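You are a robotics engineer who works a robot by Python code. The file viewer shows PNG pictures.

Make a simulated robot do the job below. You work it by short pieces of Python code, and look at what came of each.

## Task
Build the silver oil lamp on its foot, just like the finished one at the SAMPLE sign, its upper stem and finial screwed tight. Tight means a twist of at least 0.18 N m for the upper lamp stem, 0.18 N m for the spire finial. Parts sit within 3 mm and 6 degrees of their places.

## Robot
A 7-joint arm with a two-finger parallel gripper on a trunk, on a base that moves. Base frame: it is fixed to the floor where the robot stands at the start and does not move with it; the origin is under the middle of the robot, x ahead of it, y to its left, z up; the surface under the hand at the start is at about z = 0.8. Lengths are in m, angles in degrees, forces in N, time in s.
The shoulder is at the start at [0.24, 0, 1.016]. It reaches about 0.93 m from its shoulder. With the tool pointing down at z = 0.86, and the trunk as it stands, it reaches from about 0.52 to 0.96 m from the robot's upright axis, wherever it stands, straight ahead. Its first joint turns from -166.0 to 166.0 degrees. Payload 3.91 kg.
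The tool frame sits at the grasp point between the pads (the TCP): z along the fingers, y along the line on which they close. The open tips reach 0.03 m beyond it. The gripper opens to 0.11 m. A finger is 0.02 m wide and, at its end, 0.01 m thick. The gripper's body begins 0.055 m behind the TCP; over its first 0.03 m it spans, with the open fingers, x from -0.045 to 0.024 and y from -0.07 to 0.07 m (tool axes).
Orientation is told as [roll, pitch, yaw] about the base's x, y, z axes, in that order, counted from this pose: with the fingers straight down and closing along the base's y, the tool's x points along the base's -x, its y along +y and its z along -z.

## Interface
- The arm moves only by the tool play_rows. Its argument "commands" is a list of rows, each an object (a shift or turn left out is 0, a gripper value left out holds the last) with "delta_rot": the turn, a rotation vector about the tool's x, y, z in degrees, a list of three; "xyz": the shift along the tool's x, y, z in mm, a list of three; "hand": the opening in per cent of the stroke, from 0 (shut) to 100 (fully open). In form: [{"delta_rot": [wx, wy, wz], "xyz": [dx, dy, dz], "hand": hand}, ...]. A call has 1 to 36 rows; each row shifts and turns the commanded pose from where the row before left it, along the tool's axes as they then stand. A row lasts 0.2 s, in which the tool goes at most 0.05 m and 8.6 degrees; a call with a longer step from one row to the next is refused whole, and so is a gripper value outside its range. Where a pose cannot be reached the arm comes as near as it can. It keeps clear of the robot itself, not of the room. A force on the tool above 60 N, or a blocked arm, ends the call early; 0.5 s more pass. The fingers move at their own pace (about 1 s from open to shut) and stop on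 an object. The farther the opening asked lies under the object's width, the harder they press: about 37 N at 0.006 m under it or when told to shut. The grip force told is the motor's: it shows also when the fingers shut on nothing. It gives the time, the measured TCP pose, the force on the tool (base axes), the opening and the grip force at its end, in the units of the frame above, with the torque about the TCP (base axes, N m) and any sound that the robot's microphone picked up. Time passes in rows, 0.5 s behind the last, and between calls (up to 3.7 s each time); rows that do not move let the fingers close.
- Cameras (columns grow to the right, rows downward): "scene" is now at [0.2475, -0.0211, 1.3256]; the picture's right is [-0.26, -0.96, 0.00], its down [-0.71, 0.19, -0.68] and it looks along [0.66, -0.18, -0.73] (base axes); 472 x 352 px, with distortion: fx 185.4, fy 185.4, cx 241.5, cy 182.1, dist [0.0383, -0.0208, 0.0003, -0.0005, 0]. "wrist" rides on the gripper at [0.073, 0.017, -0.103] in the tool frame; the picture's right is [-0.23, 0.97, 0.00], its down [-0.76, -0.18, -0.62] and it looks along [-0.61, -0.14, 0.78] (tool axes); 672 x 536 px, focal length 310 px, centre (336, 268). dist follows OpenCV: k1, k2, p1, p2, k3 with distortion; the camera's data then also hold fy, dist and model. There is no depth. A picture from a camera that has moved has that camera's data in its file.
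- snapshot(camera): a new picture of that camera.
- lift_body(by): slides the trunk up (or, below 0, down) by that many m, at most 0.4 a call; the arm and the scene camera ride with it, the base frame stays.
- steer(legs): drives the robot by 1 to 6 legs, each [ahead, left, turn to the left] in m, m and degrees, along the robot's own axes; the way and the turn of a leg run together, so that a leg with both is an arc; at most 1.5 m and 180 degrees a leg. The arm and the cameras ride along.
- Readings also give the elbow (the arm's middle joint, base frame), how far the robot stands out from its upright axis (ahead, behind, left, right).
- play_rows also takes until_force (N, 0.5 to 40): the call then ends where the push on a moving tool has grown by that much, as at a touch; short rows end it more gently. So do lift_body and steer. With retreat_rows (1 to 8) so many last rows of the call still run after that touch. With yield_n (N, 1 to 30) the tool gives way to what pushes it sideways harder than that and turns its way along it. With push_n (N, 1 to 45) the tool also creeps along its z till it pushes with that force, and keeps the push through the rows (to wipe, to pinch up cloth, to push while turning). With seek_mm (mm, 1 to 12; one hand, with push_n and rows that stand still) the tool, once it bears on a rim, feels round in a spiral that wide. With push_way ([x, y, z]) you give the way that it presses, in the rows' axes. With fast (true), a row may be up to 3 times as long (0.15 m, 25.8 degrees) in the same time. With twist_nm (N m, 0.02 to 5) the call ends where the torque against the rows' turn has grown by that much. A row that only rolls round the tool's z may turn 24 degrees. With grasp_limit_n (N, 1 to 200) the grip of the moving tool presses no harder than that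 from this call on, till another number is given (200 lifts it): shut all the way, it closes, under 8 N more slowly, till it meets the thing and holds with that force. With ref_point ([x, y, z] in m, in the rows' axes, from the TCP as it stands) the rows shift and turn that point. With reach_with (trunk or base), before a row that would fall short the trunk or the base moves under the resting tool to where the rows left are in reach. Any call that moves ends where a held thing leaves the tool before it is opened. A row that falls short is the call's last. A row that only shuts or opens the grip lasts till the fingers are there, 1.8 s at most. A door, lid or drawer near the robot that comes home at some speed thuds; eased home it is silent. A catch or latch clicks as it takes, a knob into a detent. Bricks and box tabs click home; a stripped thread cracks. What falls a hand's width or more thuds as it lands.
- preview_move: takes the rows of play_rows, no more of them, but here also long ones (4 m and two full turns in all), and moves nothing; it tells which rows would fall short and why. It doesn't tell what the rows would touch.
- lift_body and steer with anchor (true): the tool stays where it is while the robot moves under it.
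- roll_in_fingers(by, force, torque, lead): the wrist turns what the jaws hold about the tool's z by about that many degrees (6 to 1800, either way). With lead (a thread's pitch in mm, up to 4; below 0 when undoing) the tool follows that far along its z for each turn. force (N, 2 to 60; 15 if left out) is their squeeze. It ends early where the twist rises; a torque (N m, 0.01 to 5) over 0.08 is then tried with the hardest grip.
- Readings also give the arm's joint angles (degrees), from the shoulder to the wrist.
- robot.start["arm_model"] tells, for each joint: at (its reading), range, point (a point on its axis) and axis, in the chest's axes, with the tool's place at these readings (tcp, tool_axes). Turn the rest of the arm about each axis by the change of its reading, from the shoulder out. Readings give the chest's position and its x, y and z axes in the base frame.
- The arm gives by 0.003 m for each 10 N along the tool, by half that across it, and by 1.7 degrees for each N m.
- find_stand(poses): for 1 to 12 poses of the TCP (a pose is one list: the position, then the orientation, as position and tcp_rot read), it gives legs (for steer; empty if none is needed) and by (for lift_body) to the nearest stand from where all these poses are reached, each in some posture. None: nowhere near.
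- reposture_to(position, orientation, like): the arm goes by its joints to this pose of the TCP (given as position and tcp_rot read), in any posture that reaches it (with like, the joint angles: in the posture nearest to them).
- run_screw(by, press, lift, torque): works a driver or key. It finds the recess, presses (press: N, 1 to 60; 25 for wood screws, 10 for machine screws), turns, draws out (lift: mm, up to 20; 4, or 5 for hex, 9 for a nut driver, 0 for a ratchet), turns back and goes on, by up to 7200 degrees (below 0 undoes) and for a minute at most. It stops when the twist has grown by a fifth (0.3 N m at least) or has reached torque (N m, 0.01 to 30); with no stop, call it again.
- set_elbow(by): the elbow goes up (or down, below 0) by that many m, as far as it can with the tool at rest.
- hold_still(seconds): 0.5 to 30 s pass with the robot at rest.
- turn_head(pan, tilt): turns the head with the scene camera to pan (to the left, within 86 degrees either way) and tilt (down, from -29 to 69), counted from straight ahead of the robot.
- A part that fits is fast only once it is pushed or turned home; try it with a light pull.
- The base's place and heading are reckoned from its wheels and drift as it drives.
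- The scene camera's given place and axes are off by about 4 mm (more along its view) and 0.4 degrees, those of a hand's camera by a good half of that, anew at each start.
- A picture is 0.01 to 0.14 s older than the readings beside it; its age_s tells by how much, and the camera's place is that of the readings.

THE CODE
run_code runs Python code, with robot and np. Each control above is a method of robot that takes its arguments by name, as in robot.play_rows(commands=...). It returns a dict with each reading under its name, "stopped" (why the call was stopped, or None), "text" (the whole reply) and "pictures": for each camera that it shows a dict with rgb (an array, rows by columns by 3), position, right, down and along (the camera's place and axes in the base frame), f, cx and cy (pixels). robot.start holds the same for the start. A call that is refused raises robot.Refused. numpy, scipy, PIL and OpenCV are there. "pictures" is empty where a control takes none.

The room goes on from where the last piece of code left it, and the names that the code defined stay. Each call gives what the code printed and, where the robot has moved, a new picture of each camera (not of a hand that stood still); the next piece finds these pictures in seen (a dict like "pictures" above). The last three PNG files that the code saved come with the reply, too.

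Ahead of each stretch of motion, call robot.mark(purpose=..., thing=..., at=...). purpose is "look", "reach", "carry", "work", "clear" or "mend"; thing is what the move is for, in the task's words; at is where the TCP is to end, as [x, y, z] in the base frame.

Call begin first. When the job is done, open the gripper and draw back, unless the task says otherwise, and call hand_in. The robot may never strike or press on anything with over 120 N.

Request:
begin()

```text
The code runs in /workdir/runs/start0.
time_s: 0.0
position: [0.4622, 0.1341, 1.1386]
tcp_rot: [0.1, 0.0, 0.0]
wrist_force: [0.3, 1.0, 0.5]
ft_torque: [0.01, -0.01, 0.01]
finger_gap: 0.11
grip_force: 0.1
joint angles: [44.5, 117.4, -43.8, 120.4, -40.5, 108.7, -83.6]
elbow: [0.4762, -0.1975, 1.2041]
trunk travel left (down, up): [-0.531, 0.152]
robot x, y, heading: [0.0003, -0.0018, 0.4]
stands out: [0.547, 0.34, 0.34, 0.34]
chest position: [0.1393, -0.0002, 1.0163]
chest axes: [[1.0, 0.0, 0.0], [0.0, 1.0, 0.0], [0.0, 0.0, 1.0]]
head pan, tilt: [-15.2, 47.2]
at 0 s; pictures: scene, wrist
```

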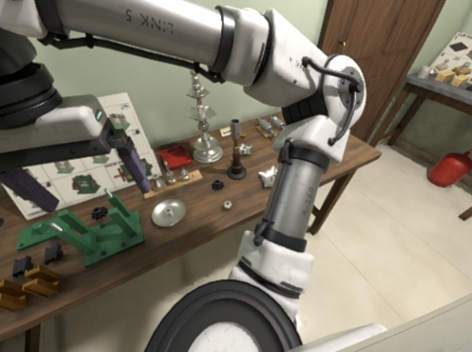

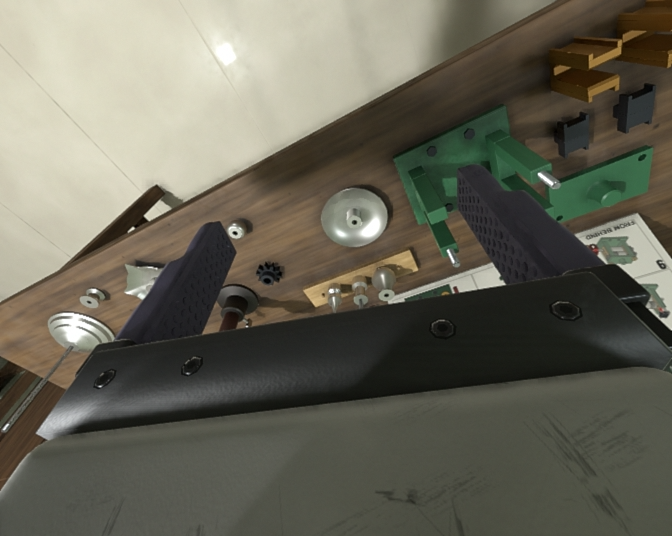

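```python
from PIL import Image
import cv2, json
s=robot.start
print(s.keys())
for k,v in s.items():
    if k!='pictures': print(k,v)
for c,p in s['pictures'].items():
    print(c,{k:v for k,v in p.items() if k!='rgb'})
    Image.fromarray(p['rgb']).resize((p['rgb'].shape[1]*3,p['rgb'].shape[0]*3),Image.LANCZOS).save(f'{c}0.png')
print([m for m in dir(robot) if not m.startswith('_')])
```

```text
dict_keys(['stopped', 'text', 'time_s', 'position', 'tcp_rot', 'wrist_force', 'ft_torque', 'finger_gap', 'grip_force', 'joint angles', 'elbow', 'trunk travel left (down, up)', 'robot x, y, heading', 'stands out', 'chest position', 'chest axes', 'head pan, tilt', 'pictures', 'arm_model'])
stopped None
text time_s: 0.0
position: [0.4622, 0.1341, 1.1386]
tcp_rot: [0.1, 0.0, 0.0]
wrist_force: [0.3, 1.0, 0.5]
ft_torque: [0.01, -0.01, 0.01]
finger_gap: 0.11
grip_force: 0.1
joint angles: [44.5, 117.4, -43.8, 120.4, -40.5, 108.7, -83.6]
elbow: [0.4762, -0.1975, 1.2041]
trunk travel left (down, up): [-0.531, 0.152]
robot x, y, heading: [0.0003, -0.0018, 0.4]
stands out: [0.547, 0.34, 0.34, 0.34]
chest position: [0.1393, -0.0002, 1.0163]
chest axes: [[1.0, 0.0, 0.0], [0.0, 1.0, 0.0], [0.0, 0.0, 1.0]]
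head pan, tilt: [-15.2, 47.2]
time_s 0.0
position [0.4622, 0.1341, 1.1386]
tcp_rot [0.1, 0.0, 0.0]
wrist_force [0.3, 1.0, 0.5]
ft_torque [0.01, -0.01, 0.01]
finger_gap 0.11
grip_force 0.1
joint angles [44.5, 117.4, -43.8, 120.4, -40.5, 108.7, -83.6]
elbow [0.4762, -0.1975, 1.2041]
trunk travel left (down, up) [-0.531, 0.152]
robot x, y, heading [0.0003, -0.0018, 0.4]
stands out [0.547, 0.34, 0.34, 0.34]
chest position [0.1393, -0.0002, 1.0163]
chest axes [[1.0, 0.0, 0.0], [0.0, 1.0, 0.0], [0.0, 0.0, 1.0]]
head pan, tilt [-15.2, 47.2]
arm_model {'at': [44.49, 117.36, -43.81, 120.39, -40.48, 108.68, -83.58], 'range': [[-164.0, 164.0], [-66.0, 124.0], [-147.0, 147.0], [2.0, 147.0], [-164.0, 164.0], [-115.0, 115.0], [-172.0, 172.0]], 'point': [[0.1, 0.0, 0.1], [0.1, 0.0, 0.0], [0.1684, -0.0672, 0.0496], [0.3368, -0.1984, 0.1881], [0.3483, -0.096, 0.2504], [0.3224, 0.1345, 0.3288], [0.3224, 0.1345, 0.2588]], 'axis': [[0.0, 0.0, -1.0], [-0.7008, -0.7133, 0.0], [0.6335, -0.6224, 0.4596], [-0.7327, -0.2917, 0.6148], [-0.1061, 0.9414, 0.3202], [-0.9937, -0.112, -0.0002], [0.0002, 0.0, -1.0]], 'slides': [False, False, False, False, False, False, False], 'tcp': [0.3224, 0.1345, 0.1238], 'tool_axes': [[-1.0, -0.0001, -0.0002], [-0.0001, 1.0, 0.0], [0.0002, 0.0, -1.0]]}
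scene {'position': array([ 0.2475, -0.0211,  1.3256]), 'right': array([-0.2629, -0.9648,  0.    ]), 'down': array([-0.7078,  0.1929, -0.6796]), 'along': array([ 0.6557, -0.1787, -0.7336]), 'f': 185.4, 'cx': 241.5, 'cy': 182.1, 'fy': 185.4, 'dist': array([ 0.0383, -0.0208,  0.0003, -0.0005,  0.    ]), 'model': 'radial', 'age_s': 0.034}
wrist {'position': array([0.3901, 0.152 , 1.2414]), 'right': array([0.2285, 0.9736, 0.0013]), 'down': array([ 0.761 , -0.1795,  0.6234]), 'along': array([ 0.6073, -0.1414, -0.7819]), 'f': 309.6, 'cx': 336.0, 'cy': 268.0, 'age_s': 0.04}
['Refused', 'start']
at 0 s; pictures: scene0.png
```

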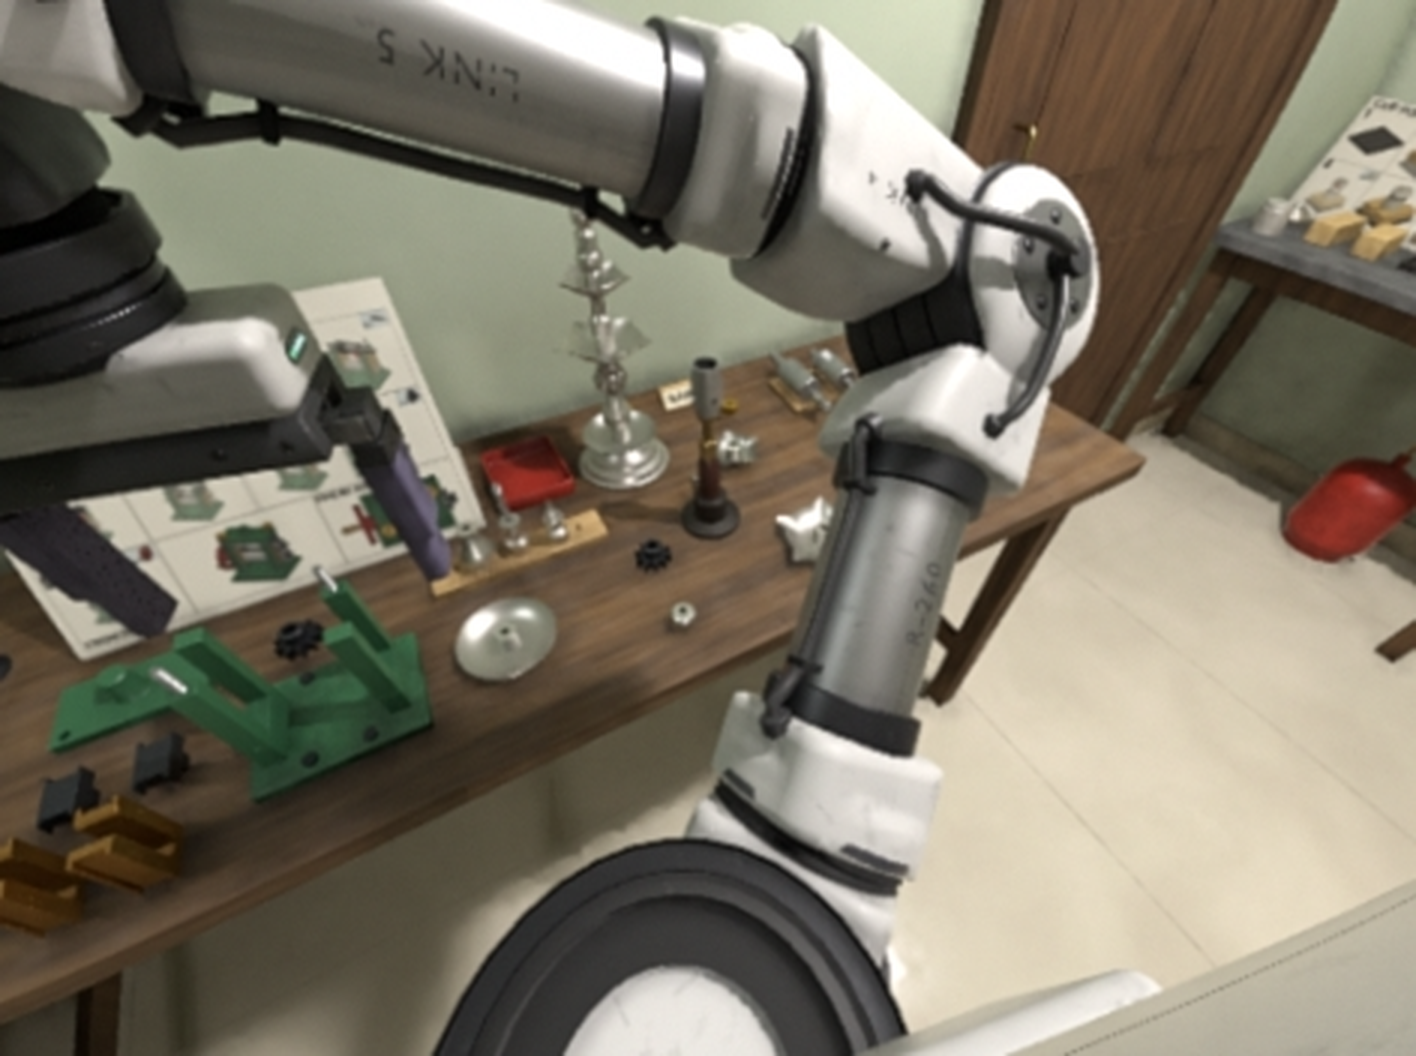

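View /workdir/runs/start0/wrist0.png

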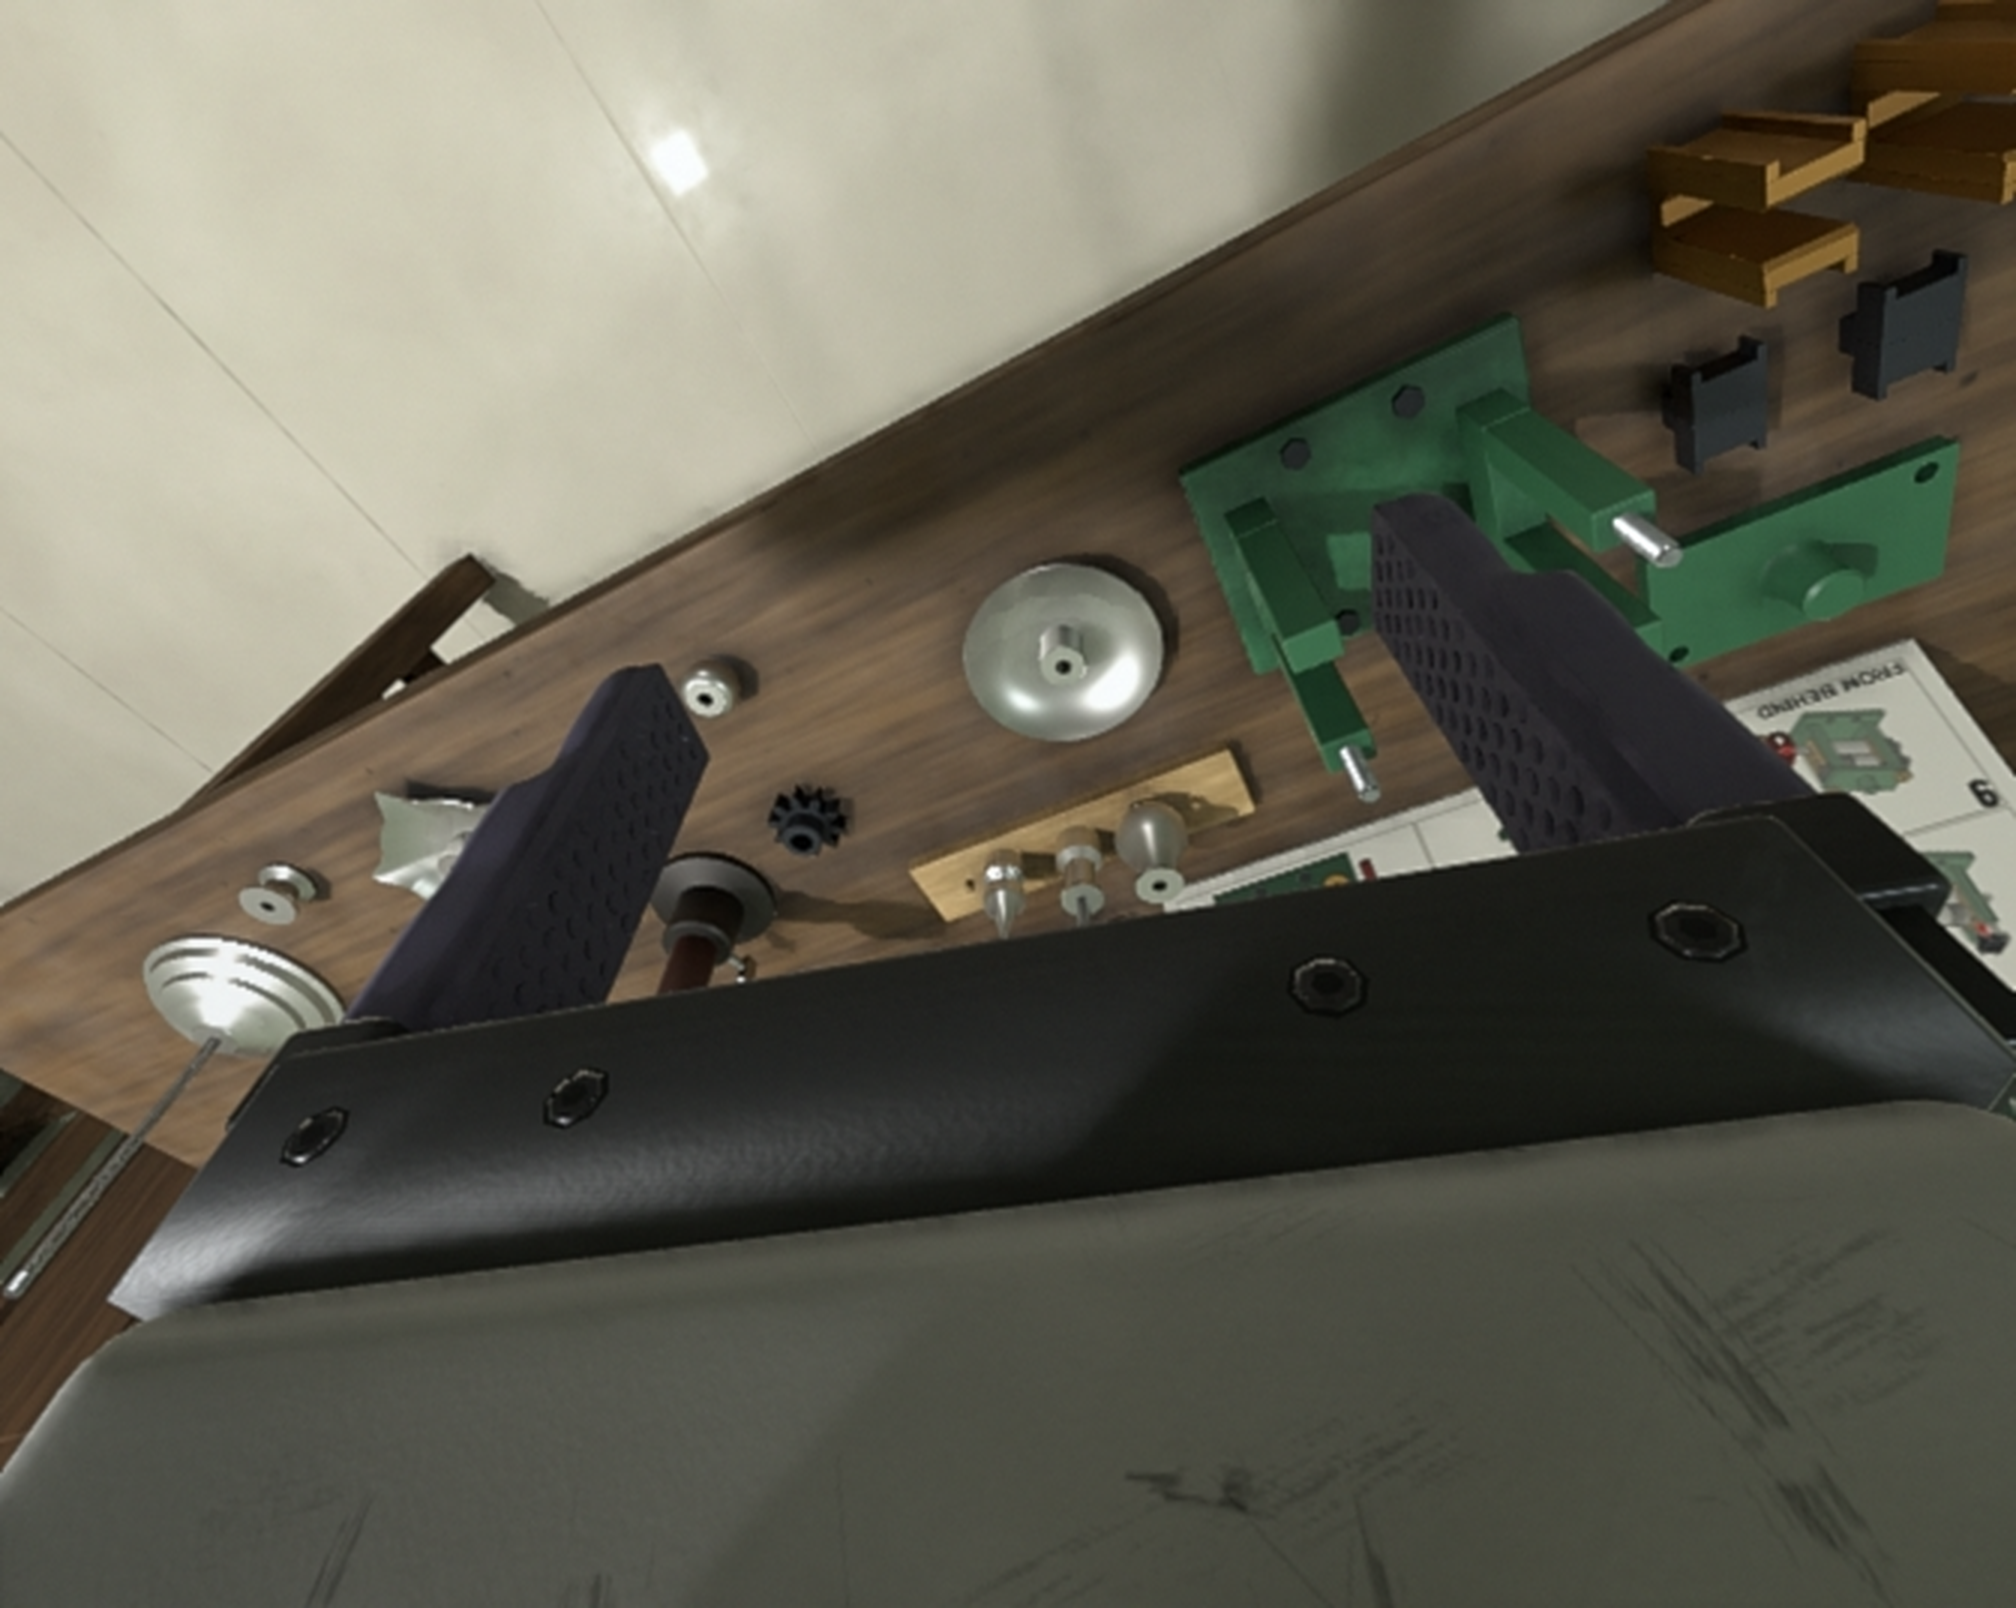

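```python
from scipy.spatial.transform import Rotation as Rot
np.set_printoptions(precision=4,suppress=True,linewidth=150)
def Kd(p):
    K=np.array([[p['f'],0,p['cx']],[0,p.get('fy',p['f']),p['cy']],[0,0,1.]])
    d=np.array(p['dist'],float) if 'dist' in p else np.zeros(5)
    return K,d
def Rc(p):
    M=np.array([p['right'],p['down'],p['along']],float).T
    U,_,V=np.linalg.svd(M); return U@V
def ray(p,u,v):
    K,d=Kd(p)
    n=cv2.undistortPoints(np.array([[[u,v]]],float),K,d)[0,0]
    r=Rc(p)@np.array([n[0],n[1],1.]); return np.array(p['position'],float),r/np.linalg.norm(r)
def onz(p,u,v,z):
    o,r=ray(p,u,v); return o+r*(z-o[2])/r[2]
def proj(p,X):
    K,d=Kd(p); X=np.atleast_2d(np.array(X,float))
    Xc=(X-p['position'])@Rc(p)
    return cv2.projectPoints(Xc,np.zeros(3),np.zeros(3),K,d)[0][:,0,:]
def tri(obs):
    A=np.zeros((3,3));b=np.zeros(3);rs=[]
    for p,u,v in obs:
        o,r=ray(p,u,v);M=np.eye(3)-np.outer(r,r);A+=M;b+=M@o;rs.append((o,r))
    X=np.linalg.solve(A,b)
    return X,[float(np.round(np.linalg.norm(np.cross(X-o,r)),4)) for o,r in rs]
def crop(p,u0,v0,u1,v1,sc,name,grid=10,pts=None,gamma=1.0,flip=False):
    im=p['rgb'][v0:v1,u0:u1]
    if gamma!=1: im=(255*(im/255.)**gamma).astype(np.uint8)
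    im=cv2.resize(im,None,fx=sc,fy=sc,interpolation=cv2.INTER_CUBIC)
    im=np.ascontiguousarray(im)
    if grid:
        for u in range((u0//grid+1)*grid,u1,grid):
            x=int((u-u0+.5)*sc); cv2.line(im,(x,0),(x,8),(255,255,0),1); cv2.putText(im,str(u),(x-12,20),0,0.38,(255,255,0),1)
        for v in range((v0//grid+1)*grid,v1,grid):
            y=int((v-v0+.5)*sc); cv2.line(im,(0,y),(8,y),(255,255,0),1); cv2.putText(im,str(v),(10,y+4),0,0.38,(255,255,0),1)
    if pts is not None:
        for u,v in pts:
            cv2.circle(im,(int(round((u-u0+.5)*sc-.5)),int(round((v-v0+.5)*sc-.5))),1,(255,0,0),-1)
    if flip: im=im[::-1,::-1]
    if name: Image.fromarray(im).save(name)
    return im
S0=s['pictures']['scene'];W0=s['pictures']['wrist']
def q(u): return (u+.5)/3-.5
for n,a,b in [('dish hub',(505,632),(1063,665)),('bead',(682,609),(705,698)),('gear',(653,548),(802,842)),('green corner',(254,796),(1513,316)),('green corner2',(432,722),(1181,472)),('rack corner',(607,531),(909,866))]:
    print(n,*tri([(S0,q(a[0]),q(a[1])),(W0,q(b[0]),q(b[1]))]))
for n,b in [('foot',(240,985)),('spool',(285,885)),('star',(450,850))]:
    print(n,onz(W0,q(b[0]),q(b[1]),0.8))
for n,b in [('sample',(624,462)),('candle',(711,518)),('star',(815,535)),('thing',(735,455)),('table corner',(1143,460)),('edge',(0,1000)),('edge',(600,715)),('back',(700,372)),('rack2',(800,400))]:
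    print(n,onz(S0,q(b[0]),q(b[1]),0.8))
crop(S0,140,60,300,230,7,'a.png')
```

```text
dish hub [0.6422 0.1216 0.8129] [0.0045, 0.0045]
bead [ 0.6168 -0.0701  0.8171] [0.0056, 0.0056]
gear [ 0.7265 -0.0572  0.8113] [0.0027, 0.0027]
green corner [0.5195 0.3302 0.8206] [0.006, 0.006]
green corner2 [0.5587 0.1937 0.8043] [0.0056, 0.0056]
rack corner [ 0.7716 -0.0038  0.8052] [0.0073, 0.0073]
foot [ 0.7671 -0.5028  0.8   ]
spool [ 0.6895 -0.4023  0.8   ]
star [ 0.6872 -0.2798  0.8   ]
sample [ 0.9253 -0.0483  0.8   ]
candle [ 0.7746 -0.1444  0.8   ]
star [ 0.7076 -0.2684  0.8   ]
thing [ 0.8981 -0.2134  0.8   ]
table corner [ 0.7249 -0.7931  0.8   ]
edge [0.4143 0.4964 0.8   ]
edge [0.5292 0.0325 0.8   ]
back [ 1.1469 -0.2184  0.8   ]
rack2 [ 1.0134 -0.3612  0.8   ]
at 0 s; pictures: a.png
```

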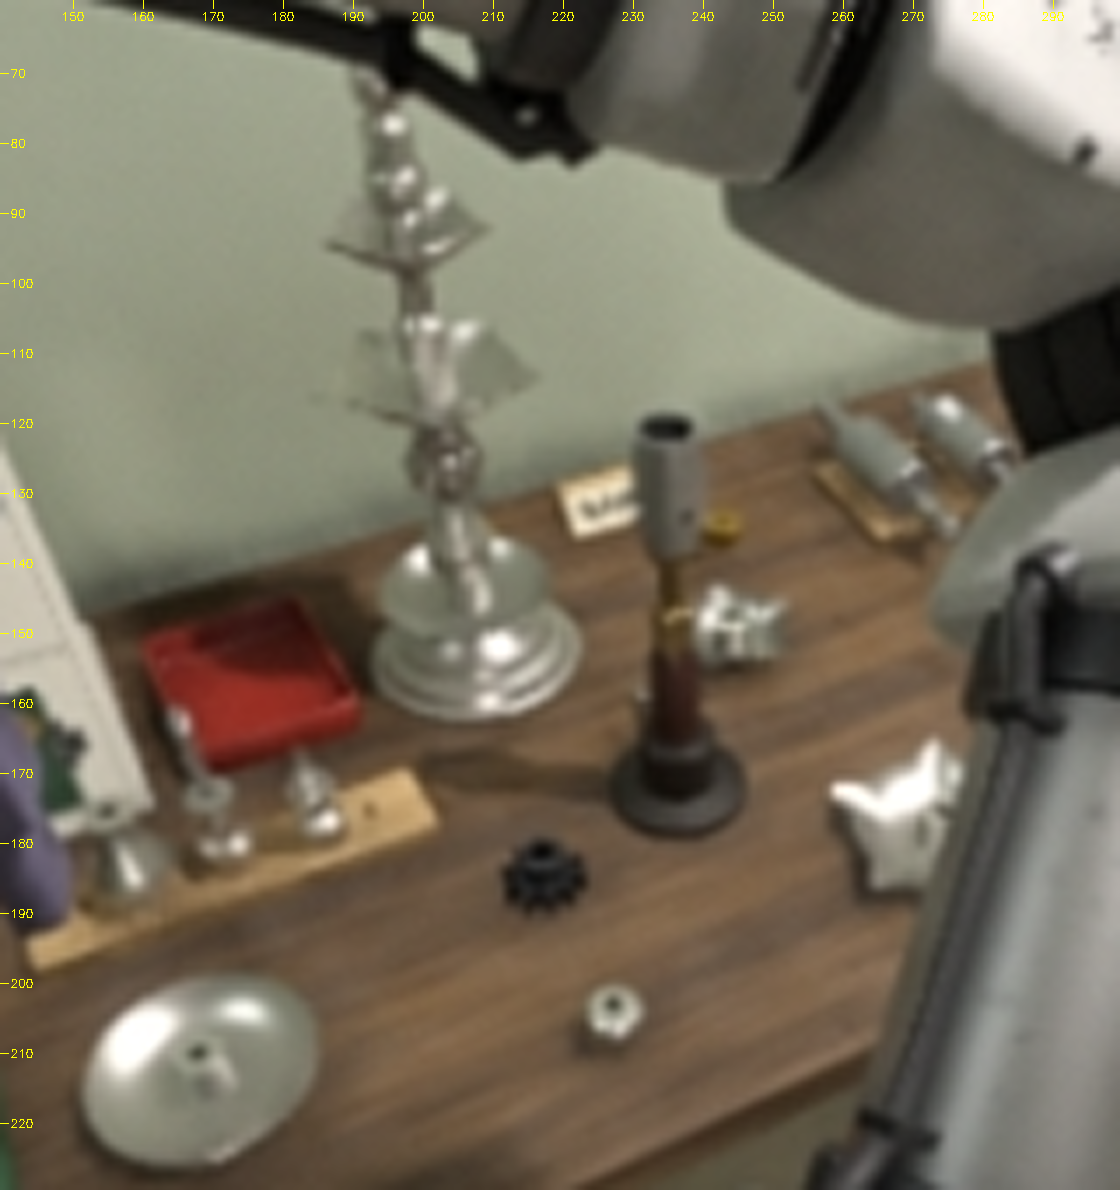

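```python
AM=s['arm_model']
q0=np.array(AM['at']);RNG=np.array(AM['range']);PT=np.array(AM['point']);AX=np.array(AM['axis']);AX/=np.linalg.norm(AX,axis=1)[:,None]
T0=np.array(AM['tcp']);R0=np.diag([-1.,1,-1])
def fk(qq,chest=np.zeros(3),Rch=np.eye(3)):
    R=np.eye(3);t=np.zeros(3);P=[];A=[]
    for i in range(7):
        P.append(R@PT[i]+t);A.append(R@AX[i])
        Ri=cv2.Rodrigues(AX[i]*np.radians(qq[i]-q0[i]))[0]
        t=R@(PT[i]-Ri@PT[i])+t;R=R@Ri
    return Rch@(R@T0+t)+chest,Rch@R@R0,np.array(P)@Rch.T+chest,np.array(A)@Rch.T
def ik(p,R,qi,chest,Rch=np.eye(3),it=60,mid=0.0):
    qq=np.array(qi,float)
    for k in range(it):
        x,Rx,P,A=fk(qq,chest,Rch)
        e=np.r_[p-x,0.3*Rot.from_matrix(R@Rx.T).as_rotvec()]
        if np.linalg.norm(e)<1e-4 and (mid==0 or k>25): break
        J=np.r_[np.cross(A,x-P).T,0.3*A.T]
        Ji=J.T@np.linalg.inv(J@J.T+1e-4*np.eye(6))
        dq=Ji@e
        if mid:
            c=(qq-RNG.mean(1))/(np.diff(RNG)[:,0]/2); dq+=(np.eye(7)-Ji@J)@(-mid*c**5)*(k<25)
        dq*=min(1,0.3/max(1e-9,np.abs(dq).max()))
        qq=np.clip(qq+np.degrees(dq),RNG[:,0],RNG[:,1])
    return qq,np.linalg.norm(e),P
print(fk(np.zeros(7)))
def rpy2R(r): return Rot.from_euler('xyz',r,degrees=True).as_matrix()@R0
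def R2rpy(R): return Rot.from_matrix(R@R0.T).as_euler('xyz',degrees=True)
def tiltR(az,th,top=True):
    # fingers point toward azimuth az, th degrees from straight down; camera on top if top
    R=Rot.from_euler('z',az,degrees=True).as_matrix()@Rot.from_euler('y',-th,degrees=True).as_matrix()@R0
    return R@np.diag([-1.,-1,1]) if top else R
rng=np.random.default_rng(0)
def sols(p,R,chest,Rch=np.eye(3),n=25):
    out=[]
    for k in range(n):
        qq,e,P=ik(np.array(p),R,rng.uniform(RNG[:,0],RNG[:,1])*0.8,chest,Rch,mid=0.5)
        if e<1e-3: out.append((qq,P[3]))
    return out
ch=np.array([0.139+0.03,-0.25,1.12])
for nm,p,az in [('foot',(0.767,-0.5,0.86),0),('foot',(0.767,-0.5,1.1),0),('dish',(0.642,0.12,0.83),50)]:
    print(nm,p)
    for qq,el in sorted(sols(p,tiltR(az,58),ch,n=14),key=lambda a:a[0][0]): print('  ',qq.round(0),el.round(2))
```

```text
(array([ 0.1001, -0.    , -0.9249]), array([[-1.    ,  0.0003, -0.0001],
       [ 0.0003,  1.    , -0.0001],
       [ 0.0001, -0.0001, -1.    ]]), array([[ 0.1   ,  0.    ,  0.1   ],
       [ 0.1   ,  0.    ,  0.    ],
       [ 0.1   ,  0.    , -0.108 ],
       [ 0.1353, -0.    , -0.36  ],
       [ 0.1001, -0.0001, -0.4751],
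       [ 0.1001,  0.    , -0.7199],
       [ 0.1001, -0.    , -0.7899]]), array([[ 0.    ,  0.    , -1.    ],
       [-0.0001, -1.    ,  0.    ],
       [ 0.    , -0.    , -1.    ],
       [-0.    , -1.    ,  0.0001],
       [ 0.0002, -0.    , -1.    ],
       [-0.0001, -1.    ,  0.0001],
       [ 0.0001, -0.0001, -1.    ]]))
foot (0.767, -0.5, 0.86)
   [ -78.  -61.   83.  117.   42.  -42. -157.] [ 0.24 -0.56  0.94]
   [   8.   13.   33.  117. -151.   82.  -35.] [ 0.38 -0.28  0.78]
   [  44.   11.   -7.  117. -148.   78.  -28.] [ 0.35 -0.32  0.77]
   [  58.   12.  -23.  117. -146.   76.  -26.] [ 0.34 -0.33  0.77]
   [  94.   89. -113.  117.   21.  -25. -112.] [ 0.27 -0.61  1.1 ]
   [  95.   24.  -68.  117. -141.   67.  -12.] [ 0.29 -0.41  0.8 ]
   [ 103.   50.  -91.  117. -137.   49.   11.] [ 0.24 -0.52  0.89]
   [153. -42. -94. 117.  10. -93. 115.] [ 0.5  -0.17  0.85]
foot (0.767, -0.5, 1.1)
   [ -94.  -65.  122.  120.   61.  -74. -161.] [ 0.32 -0.58  0.99]
   [ -94.  -65.  122.  120.   61.  -74. -161.] [ 0.32 -0.58  0.99]
   [-25. 107.  85. 120. 131.  92. -97.] [ 0.6  -0.14  1.23]
   [-25. 107.  85. 120. 131.  92. -97.] [ 0.6  -0.14  1.23]
   [-25. 107.  85. 120. 131.  92. -97.] [ 0.6  -0.14  1.23]
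   [-24. 103.  83. 120. -47. -96.  86.] [ 0.6  -0.14  1.2 ]
   [-24. 103.  83. 120. -47. -96.  86.] [ 0.6  -0.14  1.2 ]
   [-24. 102.  83. 120. -46. -96.  86.] [ 0.6  -0.14  1.2 ]
   [  30.   42.    8.  120.   29. -110.  164.] [ 0.5  -0.39  0.88]
   [  31.   42.    8.  120.   29. -110.  165.] [ 0.5  -0.39  0.88]
   [  83.   61.  -53.  120. -122.   79.   16.] [ 0.34 -0.57  0.96]
dish (0.642, 0.12, 0.83)
   [-112.   67.  110.  125.   -4.  -70.  101.] [0.18 0.06 0.97]
   [-109.   73.  112.  125.   -5.  -69.   93.] [0.19 0.08 1.  ]
   [-108.   77.  114.  125.   -5.  -69.   89.] [0.19 0.09 1.03]
   [  22.   79. -115.  125.    6.  -56.  -96.] [ 0.61 -0.35  1.04]
   [  26.   71. -111.  125.    7.  -57. -106.] [ 0.59 -0.37  0.99]
   [ 60. -43. -79. 125.   1. -71. 127.] [ 0.18 -0.02  0.85]
   [ 68. -66. -71. 125.  -3. -70. 102.] [0.18 0.06 0.96]
at 0 s; pictures: none, as the robot has not moved
```

```python
robot.mark(purpose="reach",thing="oil lamp parts and foot (stand midway)",at=[0.49,-0.086,1.139])
r=robot.steer(legs=[[0.03,-0.22,0]])
print(r['text'])
```

```text
time_s: 2.4
position: [0.4918, -0.0836, 1.1395]
tcp_rot: [0.1, 0.0, -0.1]
wrist_force: [-0.5, -0.5, 0.0]
ft_torque: [0.0, 0.04, 0.03]
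finger_gap: 0.11
grip_force: 0.0
joint angles: [44.5, 117.4, -43.8, 120.4, -40.5, 108.7, -83.6]
elbow: [0.5046, -0.416, 1.2036]
trunk travel left (down, up): [-0.531, 0.152]
robot x, y, heading: [0.033, -0.2156, -0.2]
stands out: [0.547, 0.34, 0.34, 0.34]
chest position: [0.1697, -0.2166, 1.0156]
chest axes: [[1.0, -0.0018, 0.0002], [0.0018, 1.0, -0.0002], [-0.0002, 0.0002, 1.0]]
head pan, tilt: [-15.2, 47.2]
at 2 s; pictures: scene, wrist
```

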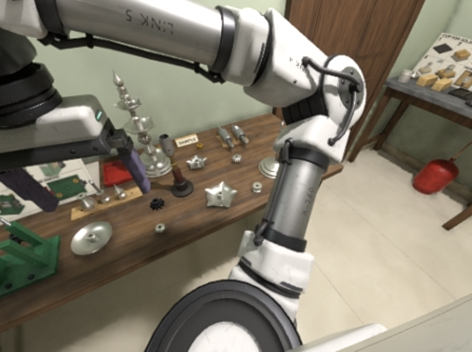

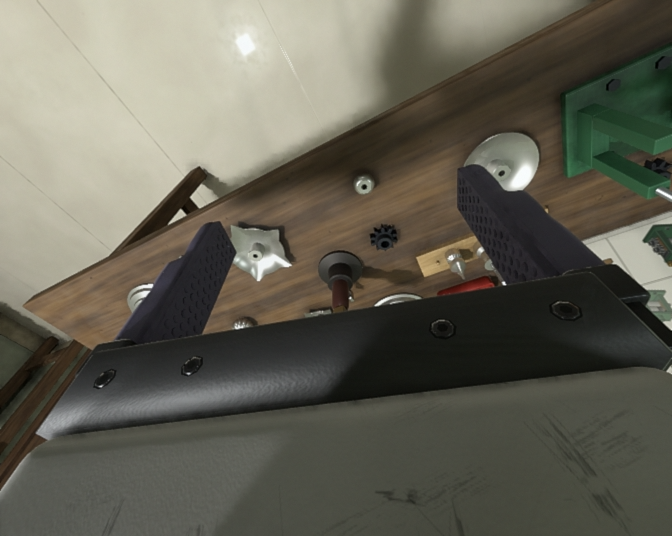

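```python
def snap(cam,n=4):
    ps=[robot.snapshot(camera=cam)['pictures'][cam] for i in range(n)]
    p=dict(ps[-1]);p['rgb']=np.mean([x['rgb'].astype(float) for x in ps],0).round().astype(np.uint8);return p
S1=snap('scene');W1=snap('wrist')
crop(S1,60,60,300,260,6,'a.png')
crop(W1,200,120,560,340,4,'b.png',grid=20)
```

```text
at 2 s; pictures: a.png, b.png
```

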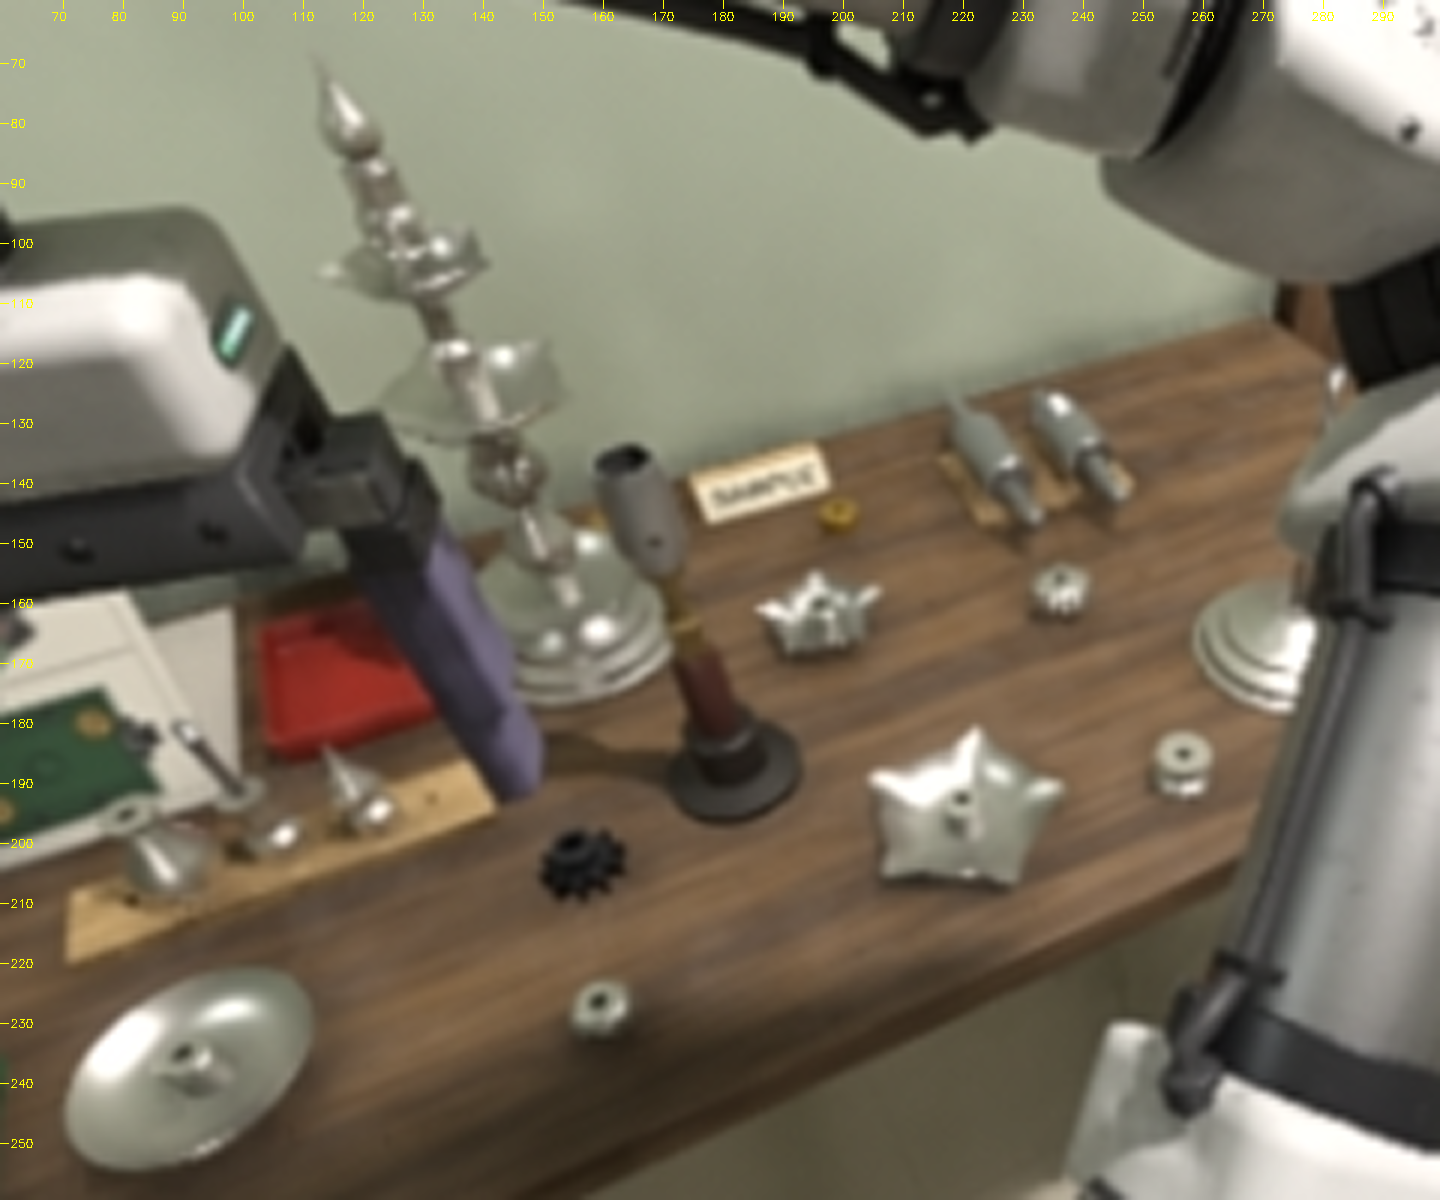

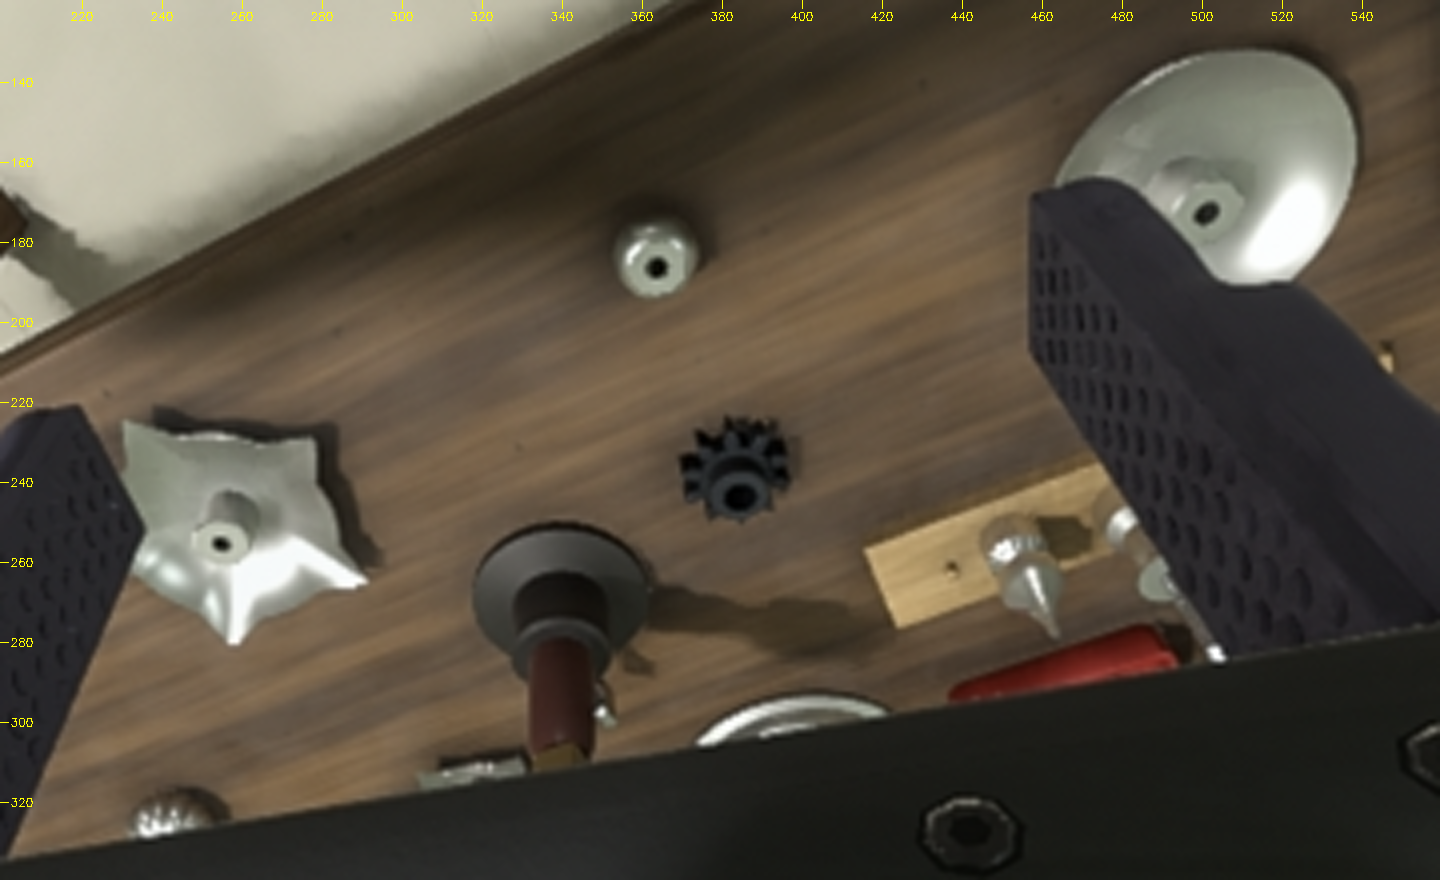

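```python
def poseof(r): return np.array(r['position'],float),rpy2R(r['tcp_rot'])
p,R=poseof(s)
CAM_t=R.T@(W0['position']-p);CAM_R=R.T@Rc(W0);print(CAM_t,CAM_R)
p,R=poseof(r);print(R.T@(W1['position']-p),R.T@Rc(W1))
def wcam(p,R):
    M=R@CAM_R;return dict(position=p+R@CAM_t,right=M[:,0],down=M[:,1],along=M[:,2],f=309.6,cx=336.,cy=268.)
print('sample top',tri([(S1,113,70),(S0,190,60)]),tri([(S1,144,138),(S0,203,125)]))
print('candle top',tri([(S1,163.5,136.5),(S0,234.7,120.8)]))
print('tray',tri([(W1,501,172.5),(W0,q(1063),q(665))]),'bead',tri([(W1,363.7,186.3),(W0,q(705),q(698))]))
print('finial',tri([(W1,463.5,279),(W0,q(1005),q(938))]),'rack corner',tri([(W1,415.5,256.5),(W0,q(909),q(866))]))
print('rod top',tri([(S1,282.3,121.5),(W0,q(10),q(1292))]))
ch=np.array(r['chest position'])+[0,0,0.14]
pL=np.array([0.665,0.06,1.02]);RL=tiltR(-8,103)
print(wcam(pL,RL)['position'],proj(wcam(pL,RL),[[0.925,-0.048,z] for z in (0.8,0.9,1.0,1.1,1.2)]))
for qq,el in sorted(sols(pL,RL,ch,n=20),key=lambda a:a[0][0]): print('  ',qq.round(0),el.round(2))
```

```text
[ 0.0721  0.0181 -0.1028] [[-0.2285 -0.761  -0.6072]
 [ 0.9735 -0.1784 -0.1428]
 [ 0.0003 -0.6238  0.7816]]
[ 0.0733  0.0173 -0.104 ] [[-0.2271 -0.762  -0.6065]
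 [ 0.9739 -0.1763 -0.1431]
 [ 0.0021 -0.6231  0.7821]]
sample top (array([ 0.9492, -0.0448,  1.1512]), [0.0018, 0.0018]) (array([ 0.9321, -0.0497,  0.9358]), [0.0016, 0.0016])
candle top (array([ 0.7806, -0.1441,  1.022 ]), [0.001, 0.001])
tray (array([0.6364, 0.1238, 0.814 ]), [0.0005, 0.0005]) bead (array([ 0.6144, -0.0702,  0.8093]), [0.0006, 0.0006])
finial (array([0.78  , 0.0588, 0.8647]), [0.0006, 0.0006]) rack corner (array([ 0.7715, -0.0033,  0.7957]), [0.0007, 0.0007])
rod top (array([ 0.7907, -0.5212,  1.0042]), [0.0028, 0.0028])
[0.5473 0.0583 1.0671] [[425.4722 306.5566]
 [417.764  244.068 ]
 [408.3218 167.5209]
 [396.486   71.5699]
 [381.2144 -52.2338]]
   [-119.   82.  116.  123.  110.  -29.    2.] [0.12 0.11 1.09]
   [-118.   84.  117.  123.  107.  -32.    3.] [0.13 0.11 1.1 ]
   [  6.   4. -65. 123.  95.  66.  58.] [ 0.32 -0.19  0.8 ]
   [  9.   5. -68. 123.  96.  67.  58.] [ 0.32 -0.19  0.8 ]
   [ 10.   5. -70. 123.  96.  67.  58.] [ 0.32 -0.19  0.8 ]
   [ 16.   7. -76. 123.  97.  69.  58.] [ 0.33 -0.2   0.8 ]
   [ 44. -22. -89. 123.  80.  40.  59.] [ 0.2  -0.1   0.82]
   [ 44. -28. -86. 123.  75.  34.  61.] [ 0.17 -0.07  0.84]
   [  44.  -29.  -86.  123. -105.  -34. -119.] [ 0.17 -0.07  0.84]
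   [ 45. -33. -84. 123.  71.  30.  63.] [ 0.16 -0.06  0.85]
   [  47.  -40.  -82.  123. -119.  -23. -110.] [ 0.14 -0.03  0.88]
   [  47.  -42.  -81.  123. -123.  -22. -107.] [ 0.13 -0.02  0.88]
at 2 s; pictures: none, as the robot has not moved
```

```python
def ike(p,R,qi,chest,ez,it=80):
    qq=np.array(qi,float);p=np.array(p,float)
    for k in range(it):
        x,Rx,P,A=fk(qq,chest)
        e=np.r_[p-x,0.3*Rot.from_matrix(R@Rx.T).as_rotvec(),0.3*(ez-P[3,2])]
        if np.linalg.norm(e)<1e-4: break
        Je=np.zeros(7);Je[:3]=np.cross(A[:3],P[3]-P[:3])[:,2]
        J=np.r_[np.cross(A,x-P).T,0.3*A.T,0.3*Je[None]]
        dq=J.T@np.linalg.solve(J@J.T+1e-5*np.eye(7),e)
        dq*=min(1,0.3/max(1e-9,np.abs(dq).max()))
        qq=qq+np.degrees(dq)
    return qq,round(float(np.linalg.norm(e)),4),P[3]
seed=[22,79,-115,125,6,-56,-96]
pL=np.array([0.68,0.02,0.99]);RL=tiltR(-4,95)
print(wcam(pL,RL)['position'],proj(wcam(pL,RL),[[0.94,-0.048,z] for z in (0.79,0.9,1.0,1.1,1.15)]))
for ez in (1.1,1.15,1.2):
  for nm,p,R in [('look',pL,RL),('tray',(0.636,0.124,0.82),tiltR(30,55)),('vase',(0.755,0.135,0.84),tiltR(14,55)),('foot lo',(0.78,-0.51,0.85),tiltR(14,55)),('foot hi',(0.78,-0.51,1.06),tiltR(14,55)),('ball',(0.85,-0.37,0.81),tiltR(14,55)),('star',(0.70,-0.28,0.82),tiltR(14,55))]:
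    qq,e,el=ike(p,R,seed,ch,ez);print(nm,qq.round(0),e,el.round(2))
qL=ike(pL,RL,seed,ch,1.16)[0]
qa=ike(*poseof(r),r['joint angles'],ch,1.28)[0];print(qa)
for t in np.linspace(0,1,9):
    x,Rx,P,A=fk(qa+(qL-qa)*t,ch);print(x.round(3),Rx[:,2].round(2))
```

```text
[0.5703 0.0095 1.0529] [[404.0527 268.7057]
 [394.4209 197.4134]
 [382.7082 110.7192]
 [366.5076  -9.1938]
 [355.8329 -88.2061]]
look [  14.   84. -120.  129.  -18. -125.  -71.] 0.0 [ 0.62 -0.27  1.1 ]
tray [  11.   84. -124.  124.    7.  -77.  -70.] 0.0 [ 0.63 -0.25  1.1 ]
vase [   8.   83. -115.  106.   18.  -76.  -73.] 0.0 [ 0.63 -0.24  1.1 ]
foot lo [  93.   83. -112.  100.   92.  -15. -195.] 0.0 [ 0.28 -0.57  1.1 ]
foot hi [  96.   80.  -79.  108.   89.  -48. -186.] 0.0 [ 0.26 -0.57  1.1 ]
ball [  73.   84. -119.  101.   18.  -17. -111.] 0.0 [ 0.4  -0.55  1.1 ]
star [  85.   85. -129.  131.   -5.  -38.  -96.] 0.0 [ 0.33 -0.57  1.1 ]
look [   8.   92. -124.  129.   -6. -127.  -59.] 0.0 [ 0.63 -0.24  1.15]
tray [   4.   93. -130.  124.   10.  -75.  -59.] 0.0 [ 0.63 -0.22  1.15]
vase [   4.   92. -122.  106.   23.  -72.  -63.] 0.0 [ 0.63 -0.21  1.15]
foot lo [  89.   92. -120.  100.  111.   -5. -206.] 0.0001 [ 0.31 -0.58  1.15]
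foot hi [  98.   89.  -86.  108.   95.  -40. -186.] 0.0 [ 0.26 -0.58  1.15]
ball [  68.   93. -128.  101.   -8.  -16.  -75.] 0.0 [ 0.43 -0.54  1.15]
star [  77.   93. -133.  131.  -14.  -39.  -78.] 0.0 [ 0.37 -0.56  1.15]
look [   2.  101. -130.  129.    7. -127.  -46.] 0.0001 [ 0.63 -0.2   1.2 ]
tray [  -4.  101. -137.  124.   13.  -73.  -47.] 0.0 [ 0.63 -0.17  1.2 ]
vase [  -3.  101. -131.  106.   28.  -68.  -53.] 0.0 [ 0.63 -0.17  1.2 ]
foot lo [  83.  101. -130.  100.   72.    6. -158.] 0.0 [ 0.34 -0.57  1.2 ]
foot hi [  98.   97.  -92.  108.  103.  -31. -189.] 0.0 [ 0.26 -0.58  1.2 ]
ball [  59.  101. -139.  101.  -33.  -21.  -39.] 0.0 [ 0.47 -0.51  1.2 ]
star [  68.  101. -140.  131.  -21.  -43.  -61.] 0.0 [ 0.42 -0.54  1.2 ]
[ 45.7113 107.13   -57.088  138.6414 -53.9618  96.9075 -79.6011]
[ 0.492 -0.084  1.139] [ 0.  0. -1.]
[0.45  0.017 1.129] [-0.3   0.37 -0.88]
[0.432 0.104 1.15 ] [-0.46  0.68 -0.57]
[0.456 0.172 1.175] [-0.38  0.9  -0.23]
[0.516 0.213 1.176] [-0.08  1.    0.01]
[0.592 0.218 1.141] [0.33 0.94 0.09]
[0.657 0.182 1.081] [0.7  0.71 0.04]
[0.689 0.109 1.022] [0.94 0.34 0.  ]
[0.68 0.02 0.99] [ 0.99 -0.07  0.09]
at 2 s; pictures: none, as the robot has not moved
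```

```python
for pL,RL in [((0.66,-0.08,1.0),tiltR(16,104)),((0.66,-0.08,0.98),tiltR(16,106)),((0.67,-0.06,1.02),tiltR(14,100)),((0.68,-0.07,0.98),tiltR(16,108))]:
    pL=np.array(pL);print(wcam(pL,RL)['position'],proj(wcam(pL,RL),[[0.94,-0.048,z] for z in (0.79,0.9,1.0,1.1,1.15)]+[[0.78,-0.144,1.02],[0.755,0.135,0.84]]).round(0).tolist())
    for ez in (1.1,1.16): print(ike(pL,RL,seed,ch,ez))
```

```text
[ 0.5524 -0.1297  1.0451] [[408.0, 306.0], [397.0, 236.0], [386.0, 159.0], [371.0, 62.0], [362.0, 5.0], [483.0, 137.0], [219.0, 360.0]]
(array([  46.4707,   85.073 , -134.5737,  142.6658,  -53.7001,  -94.931 ,  -69.7406]), 0.0, array([ 0.5335, -0.4577,  1.1   ]))
(array([  35.902 ,   94.962 , -139.4827,  142.6728,  -47.0562, -106.1054,  -60.3666]), 0.0001, array([ 0.5755, -0.4096,  1.16  ]))
[ 0.5509 -0.1301  1.021 ] [[408.0, 302.0], [397.0, 229.0], [384.0, 150.0], [369.0, 52.0], [360.0, -5.0], [481.0, 108.0], [213.0, 353.0]]
(array([  42.4866,   85.3555, -138.7381,  139.0915,  -56.6306,  -99.3747,  -66.0949]), 0.0, array([ 0.5484, -0.4403,  1.1   ]))
(array([  29.9488,   95.2817, -144.8073,  139.0908,  -47.8592, -112.041 ,  -55.9512]), 0.0, array([ 0.5927, -0.3792,  1.16  ]))
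[ 0.564  -0.1051  1.0732] [[413.0, 305.0], [404.0, 237.0], [393.0, 160.0], [379.0, 59.0], [371.0, -3.0], [514.0, 157.0], [229.0, 371.0]]
(array([  44.0839,   84.4792, -126.6556,  144.3592,  -42.9098,  -95.4126,  -75.1373]), 0.0, array([ 0.5453, -0.4441,  1.1   ]))
(array([  36.2061,   94.3536, -130.6488,  144.3585,  -37.2122, -103.5581,  -65.3487]), 0.0, array([ 0.5766, -0.408 ,  1.16  ]))
[ 0.5696 -0.1205  1.0168] [[415.0, 318.0], [403.0, 241.0], [391.0, 158.0], [375.0, 57.0], [366.0, -2.0], [503.0, 109.0], [206.0, 373.0]]
(array([  40.2935,   85.2268, -136.8008,  135.1954,  -55.8354,  -98.8558,  -64.4641]), 0.0, array([ 0.5573, -0.4287,  1.1   ]))
(array([  28.4597,   95.1927, -143.2571,  135.1947,  -46.833 , -110.9572,  -54.4864]), 0.0, array([ 0.5972, -0.3701,  1.16  ]))
at 2 s; pictures: none, as the robot has not moved
```

```python
pL=np.array([0.67,-0.06,1.01]);RL=tiltR(17,104)
robot.mark(purpose="look",thing="finished lamp at the SAMPLE sign",at=pL.tolist())
r=robot.lift_body(by=0.13,anchor=True);print(r['text'])
ch=np.array(r['chest position'])
qL=ike(pL,RL,seed,ch,1.10)[0];qa=np.array(r['joint angles']);print(qL)
for t in np.linspace(0,1,9):
    x,Rx,P,A=fk(qa+(qL-qa)*t,ch);print(x.round(3),Rx[:,2].round(2))
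r=robot.reposture_to(position=pL.tolist(),orientation=R2rpy(RL).tolist(),like=qL.tolist());print(r['text'])
W2=snap('wrist');S2=snap('scene');r2=r
crop(W2,310,0,480,170,7,'a.png');crop(W2,320,150,490,320,7,'b.png')
```

```text
time_s: 4.8
position: [0.4925, -0.0842, 1.139]
tcp_rot: [0.1, 0.0, -0.1]
wrist_force: [0.8, 0.1, 0.0]
ft_torque: [0.01, -0.01, 0.02]
finger_gap: 0.11
grip_force: 0.0
joint angles: [46.0, 109.0, -56.0, 137.2, -52.1, 96.9, -80.6]
elbow: [0.5268, -0.4376, 1.2786]
trunk travel left (down, up): [-0.661, 0.022]
robot x, y, heading: [0.0331, -0.2159, -0.2]
stands out: [0.567, 0.34, 0.34, 0.34]
chest position: [0.1695, -0.2178, 1.1431]
chest axes: [[1.0, -0.0019, -0.0001], [0.0019, 1.0, 0.0], [0.0001, 0.0, 1.0]]
head pan, tilt: [-15.2, 47.2]
[  43.586    86.6869 -129.2618  142.9307  -48.1882  -94.3912  -70.9354]
[ 0.492 -0.083  1.139] [-0. -0. -1.]
[ 0.48  -0.013  1.108] [-0.19  0.33 -0.92]
[0.479 0.049 1.101] [-0.3   0.63 -0.72]
[0.496 0.094 1.107] [-0.26  0.86 -0.44]
[0.532 0.116 1.113] [-0.1   0.98 -0.15]
[0.581 0.11  1.109] [0.17 0.98 0.08]
[0.629 0.076 1.089] [0.48 0.85 0.22]
[0.663 0.017 1.054] [0.75 0.61 0.26]
[ 0.67 -0.06  1.01] [0.93 0.28 0.24]
Traceback (most recent call last):
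  File "code9", line 9, in <module>
    r=robot.reposture_to(position=pL.tolist(),orientation=R2rpy(RL).tolist(),like=qL.tolist());print(r['text'])
Refused: it found no way there; nothing moved
at 5 s; pictures: scene, wrist
```

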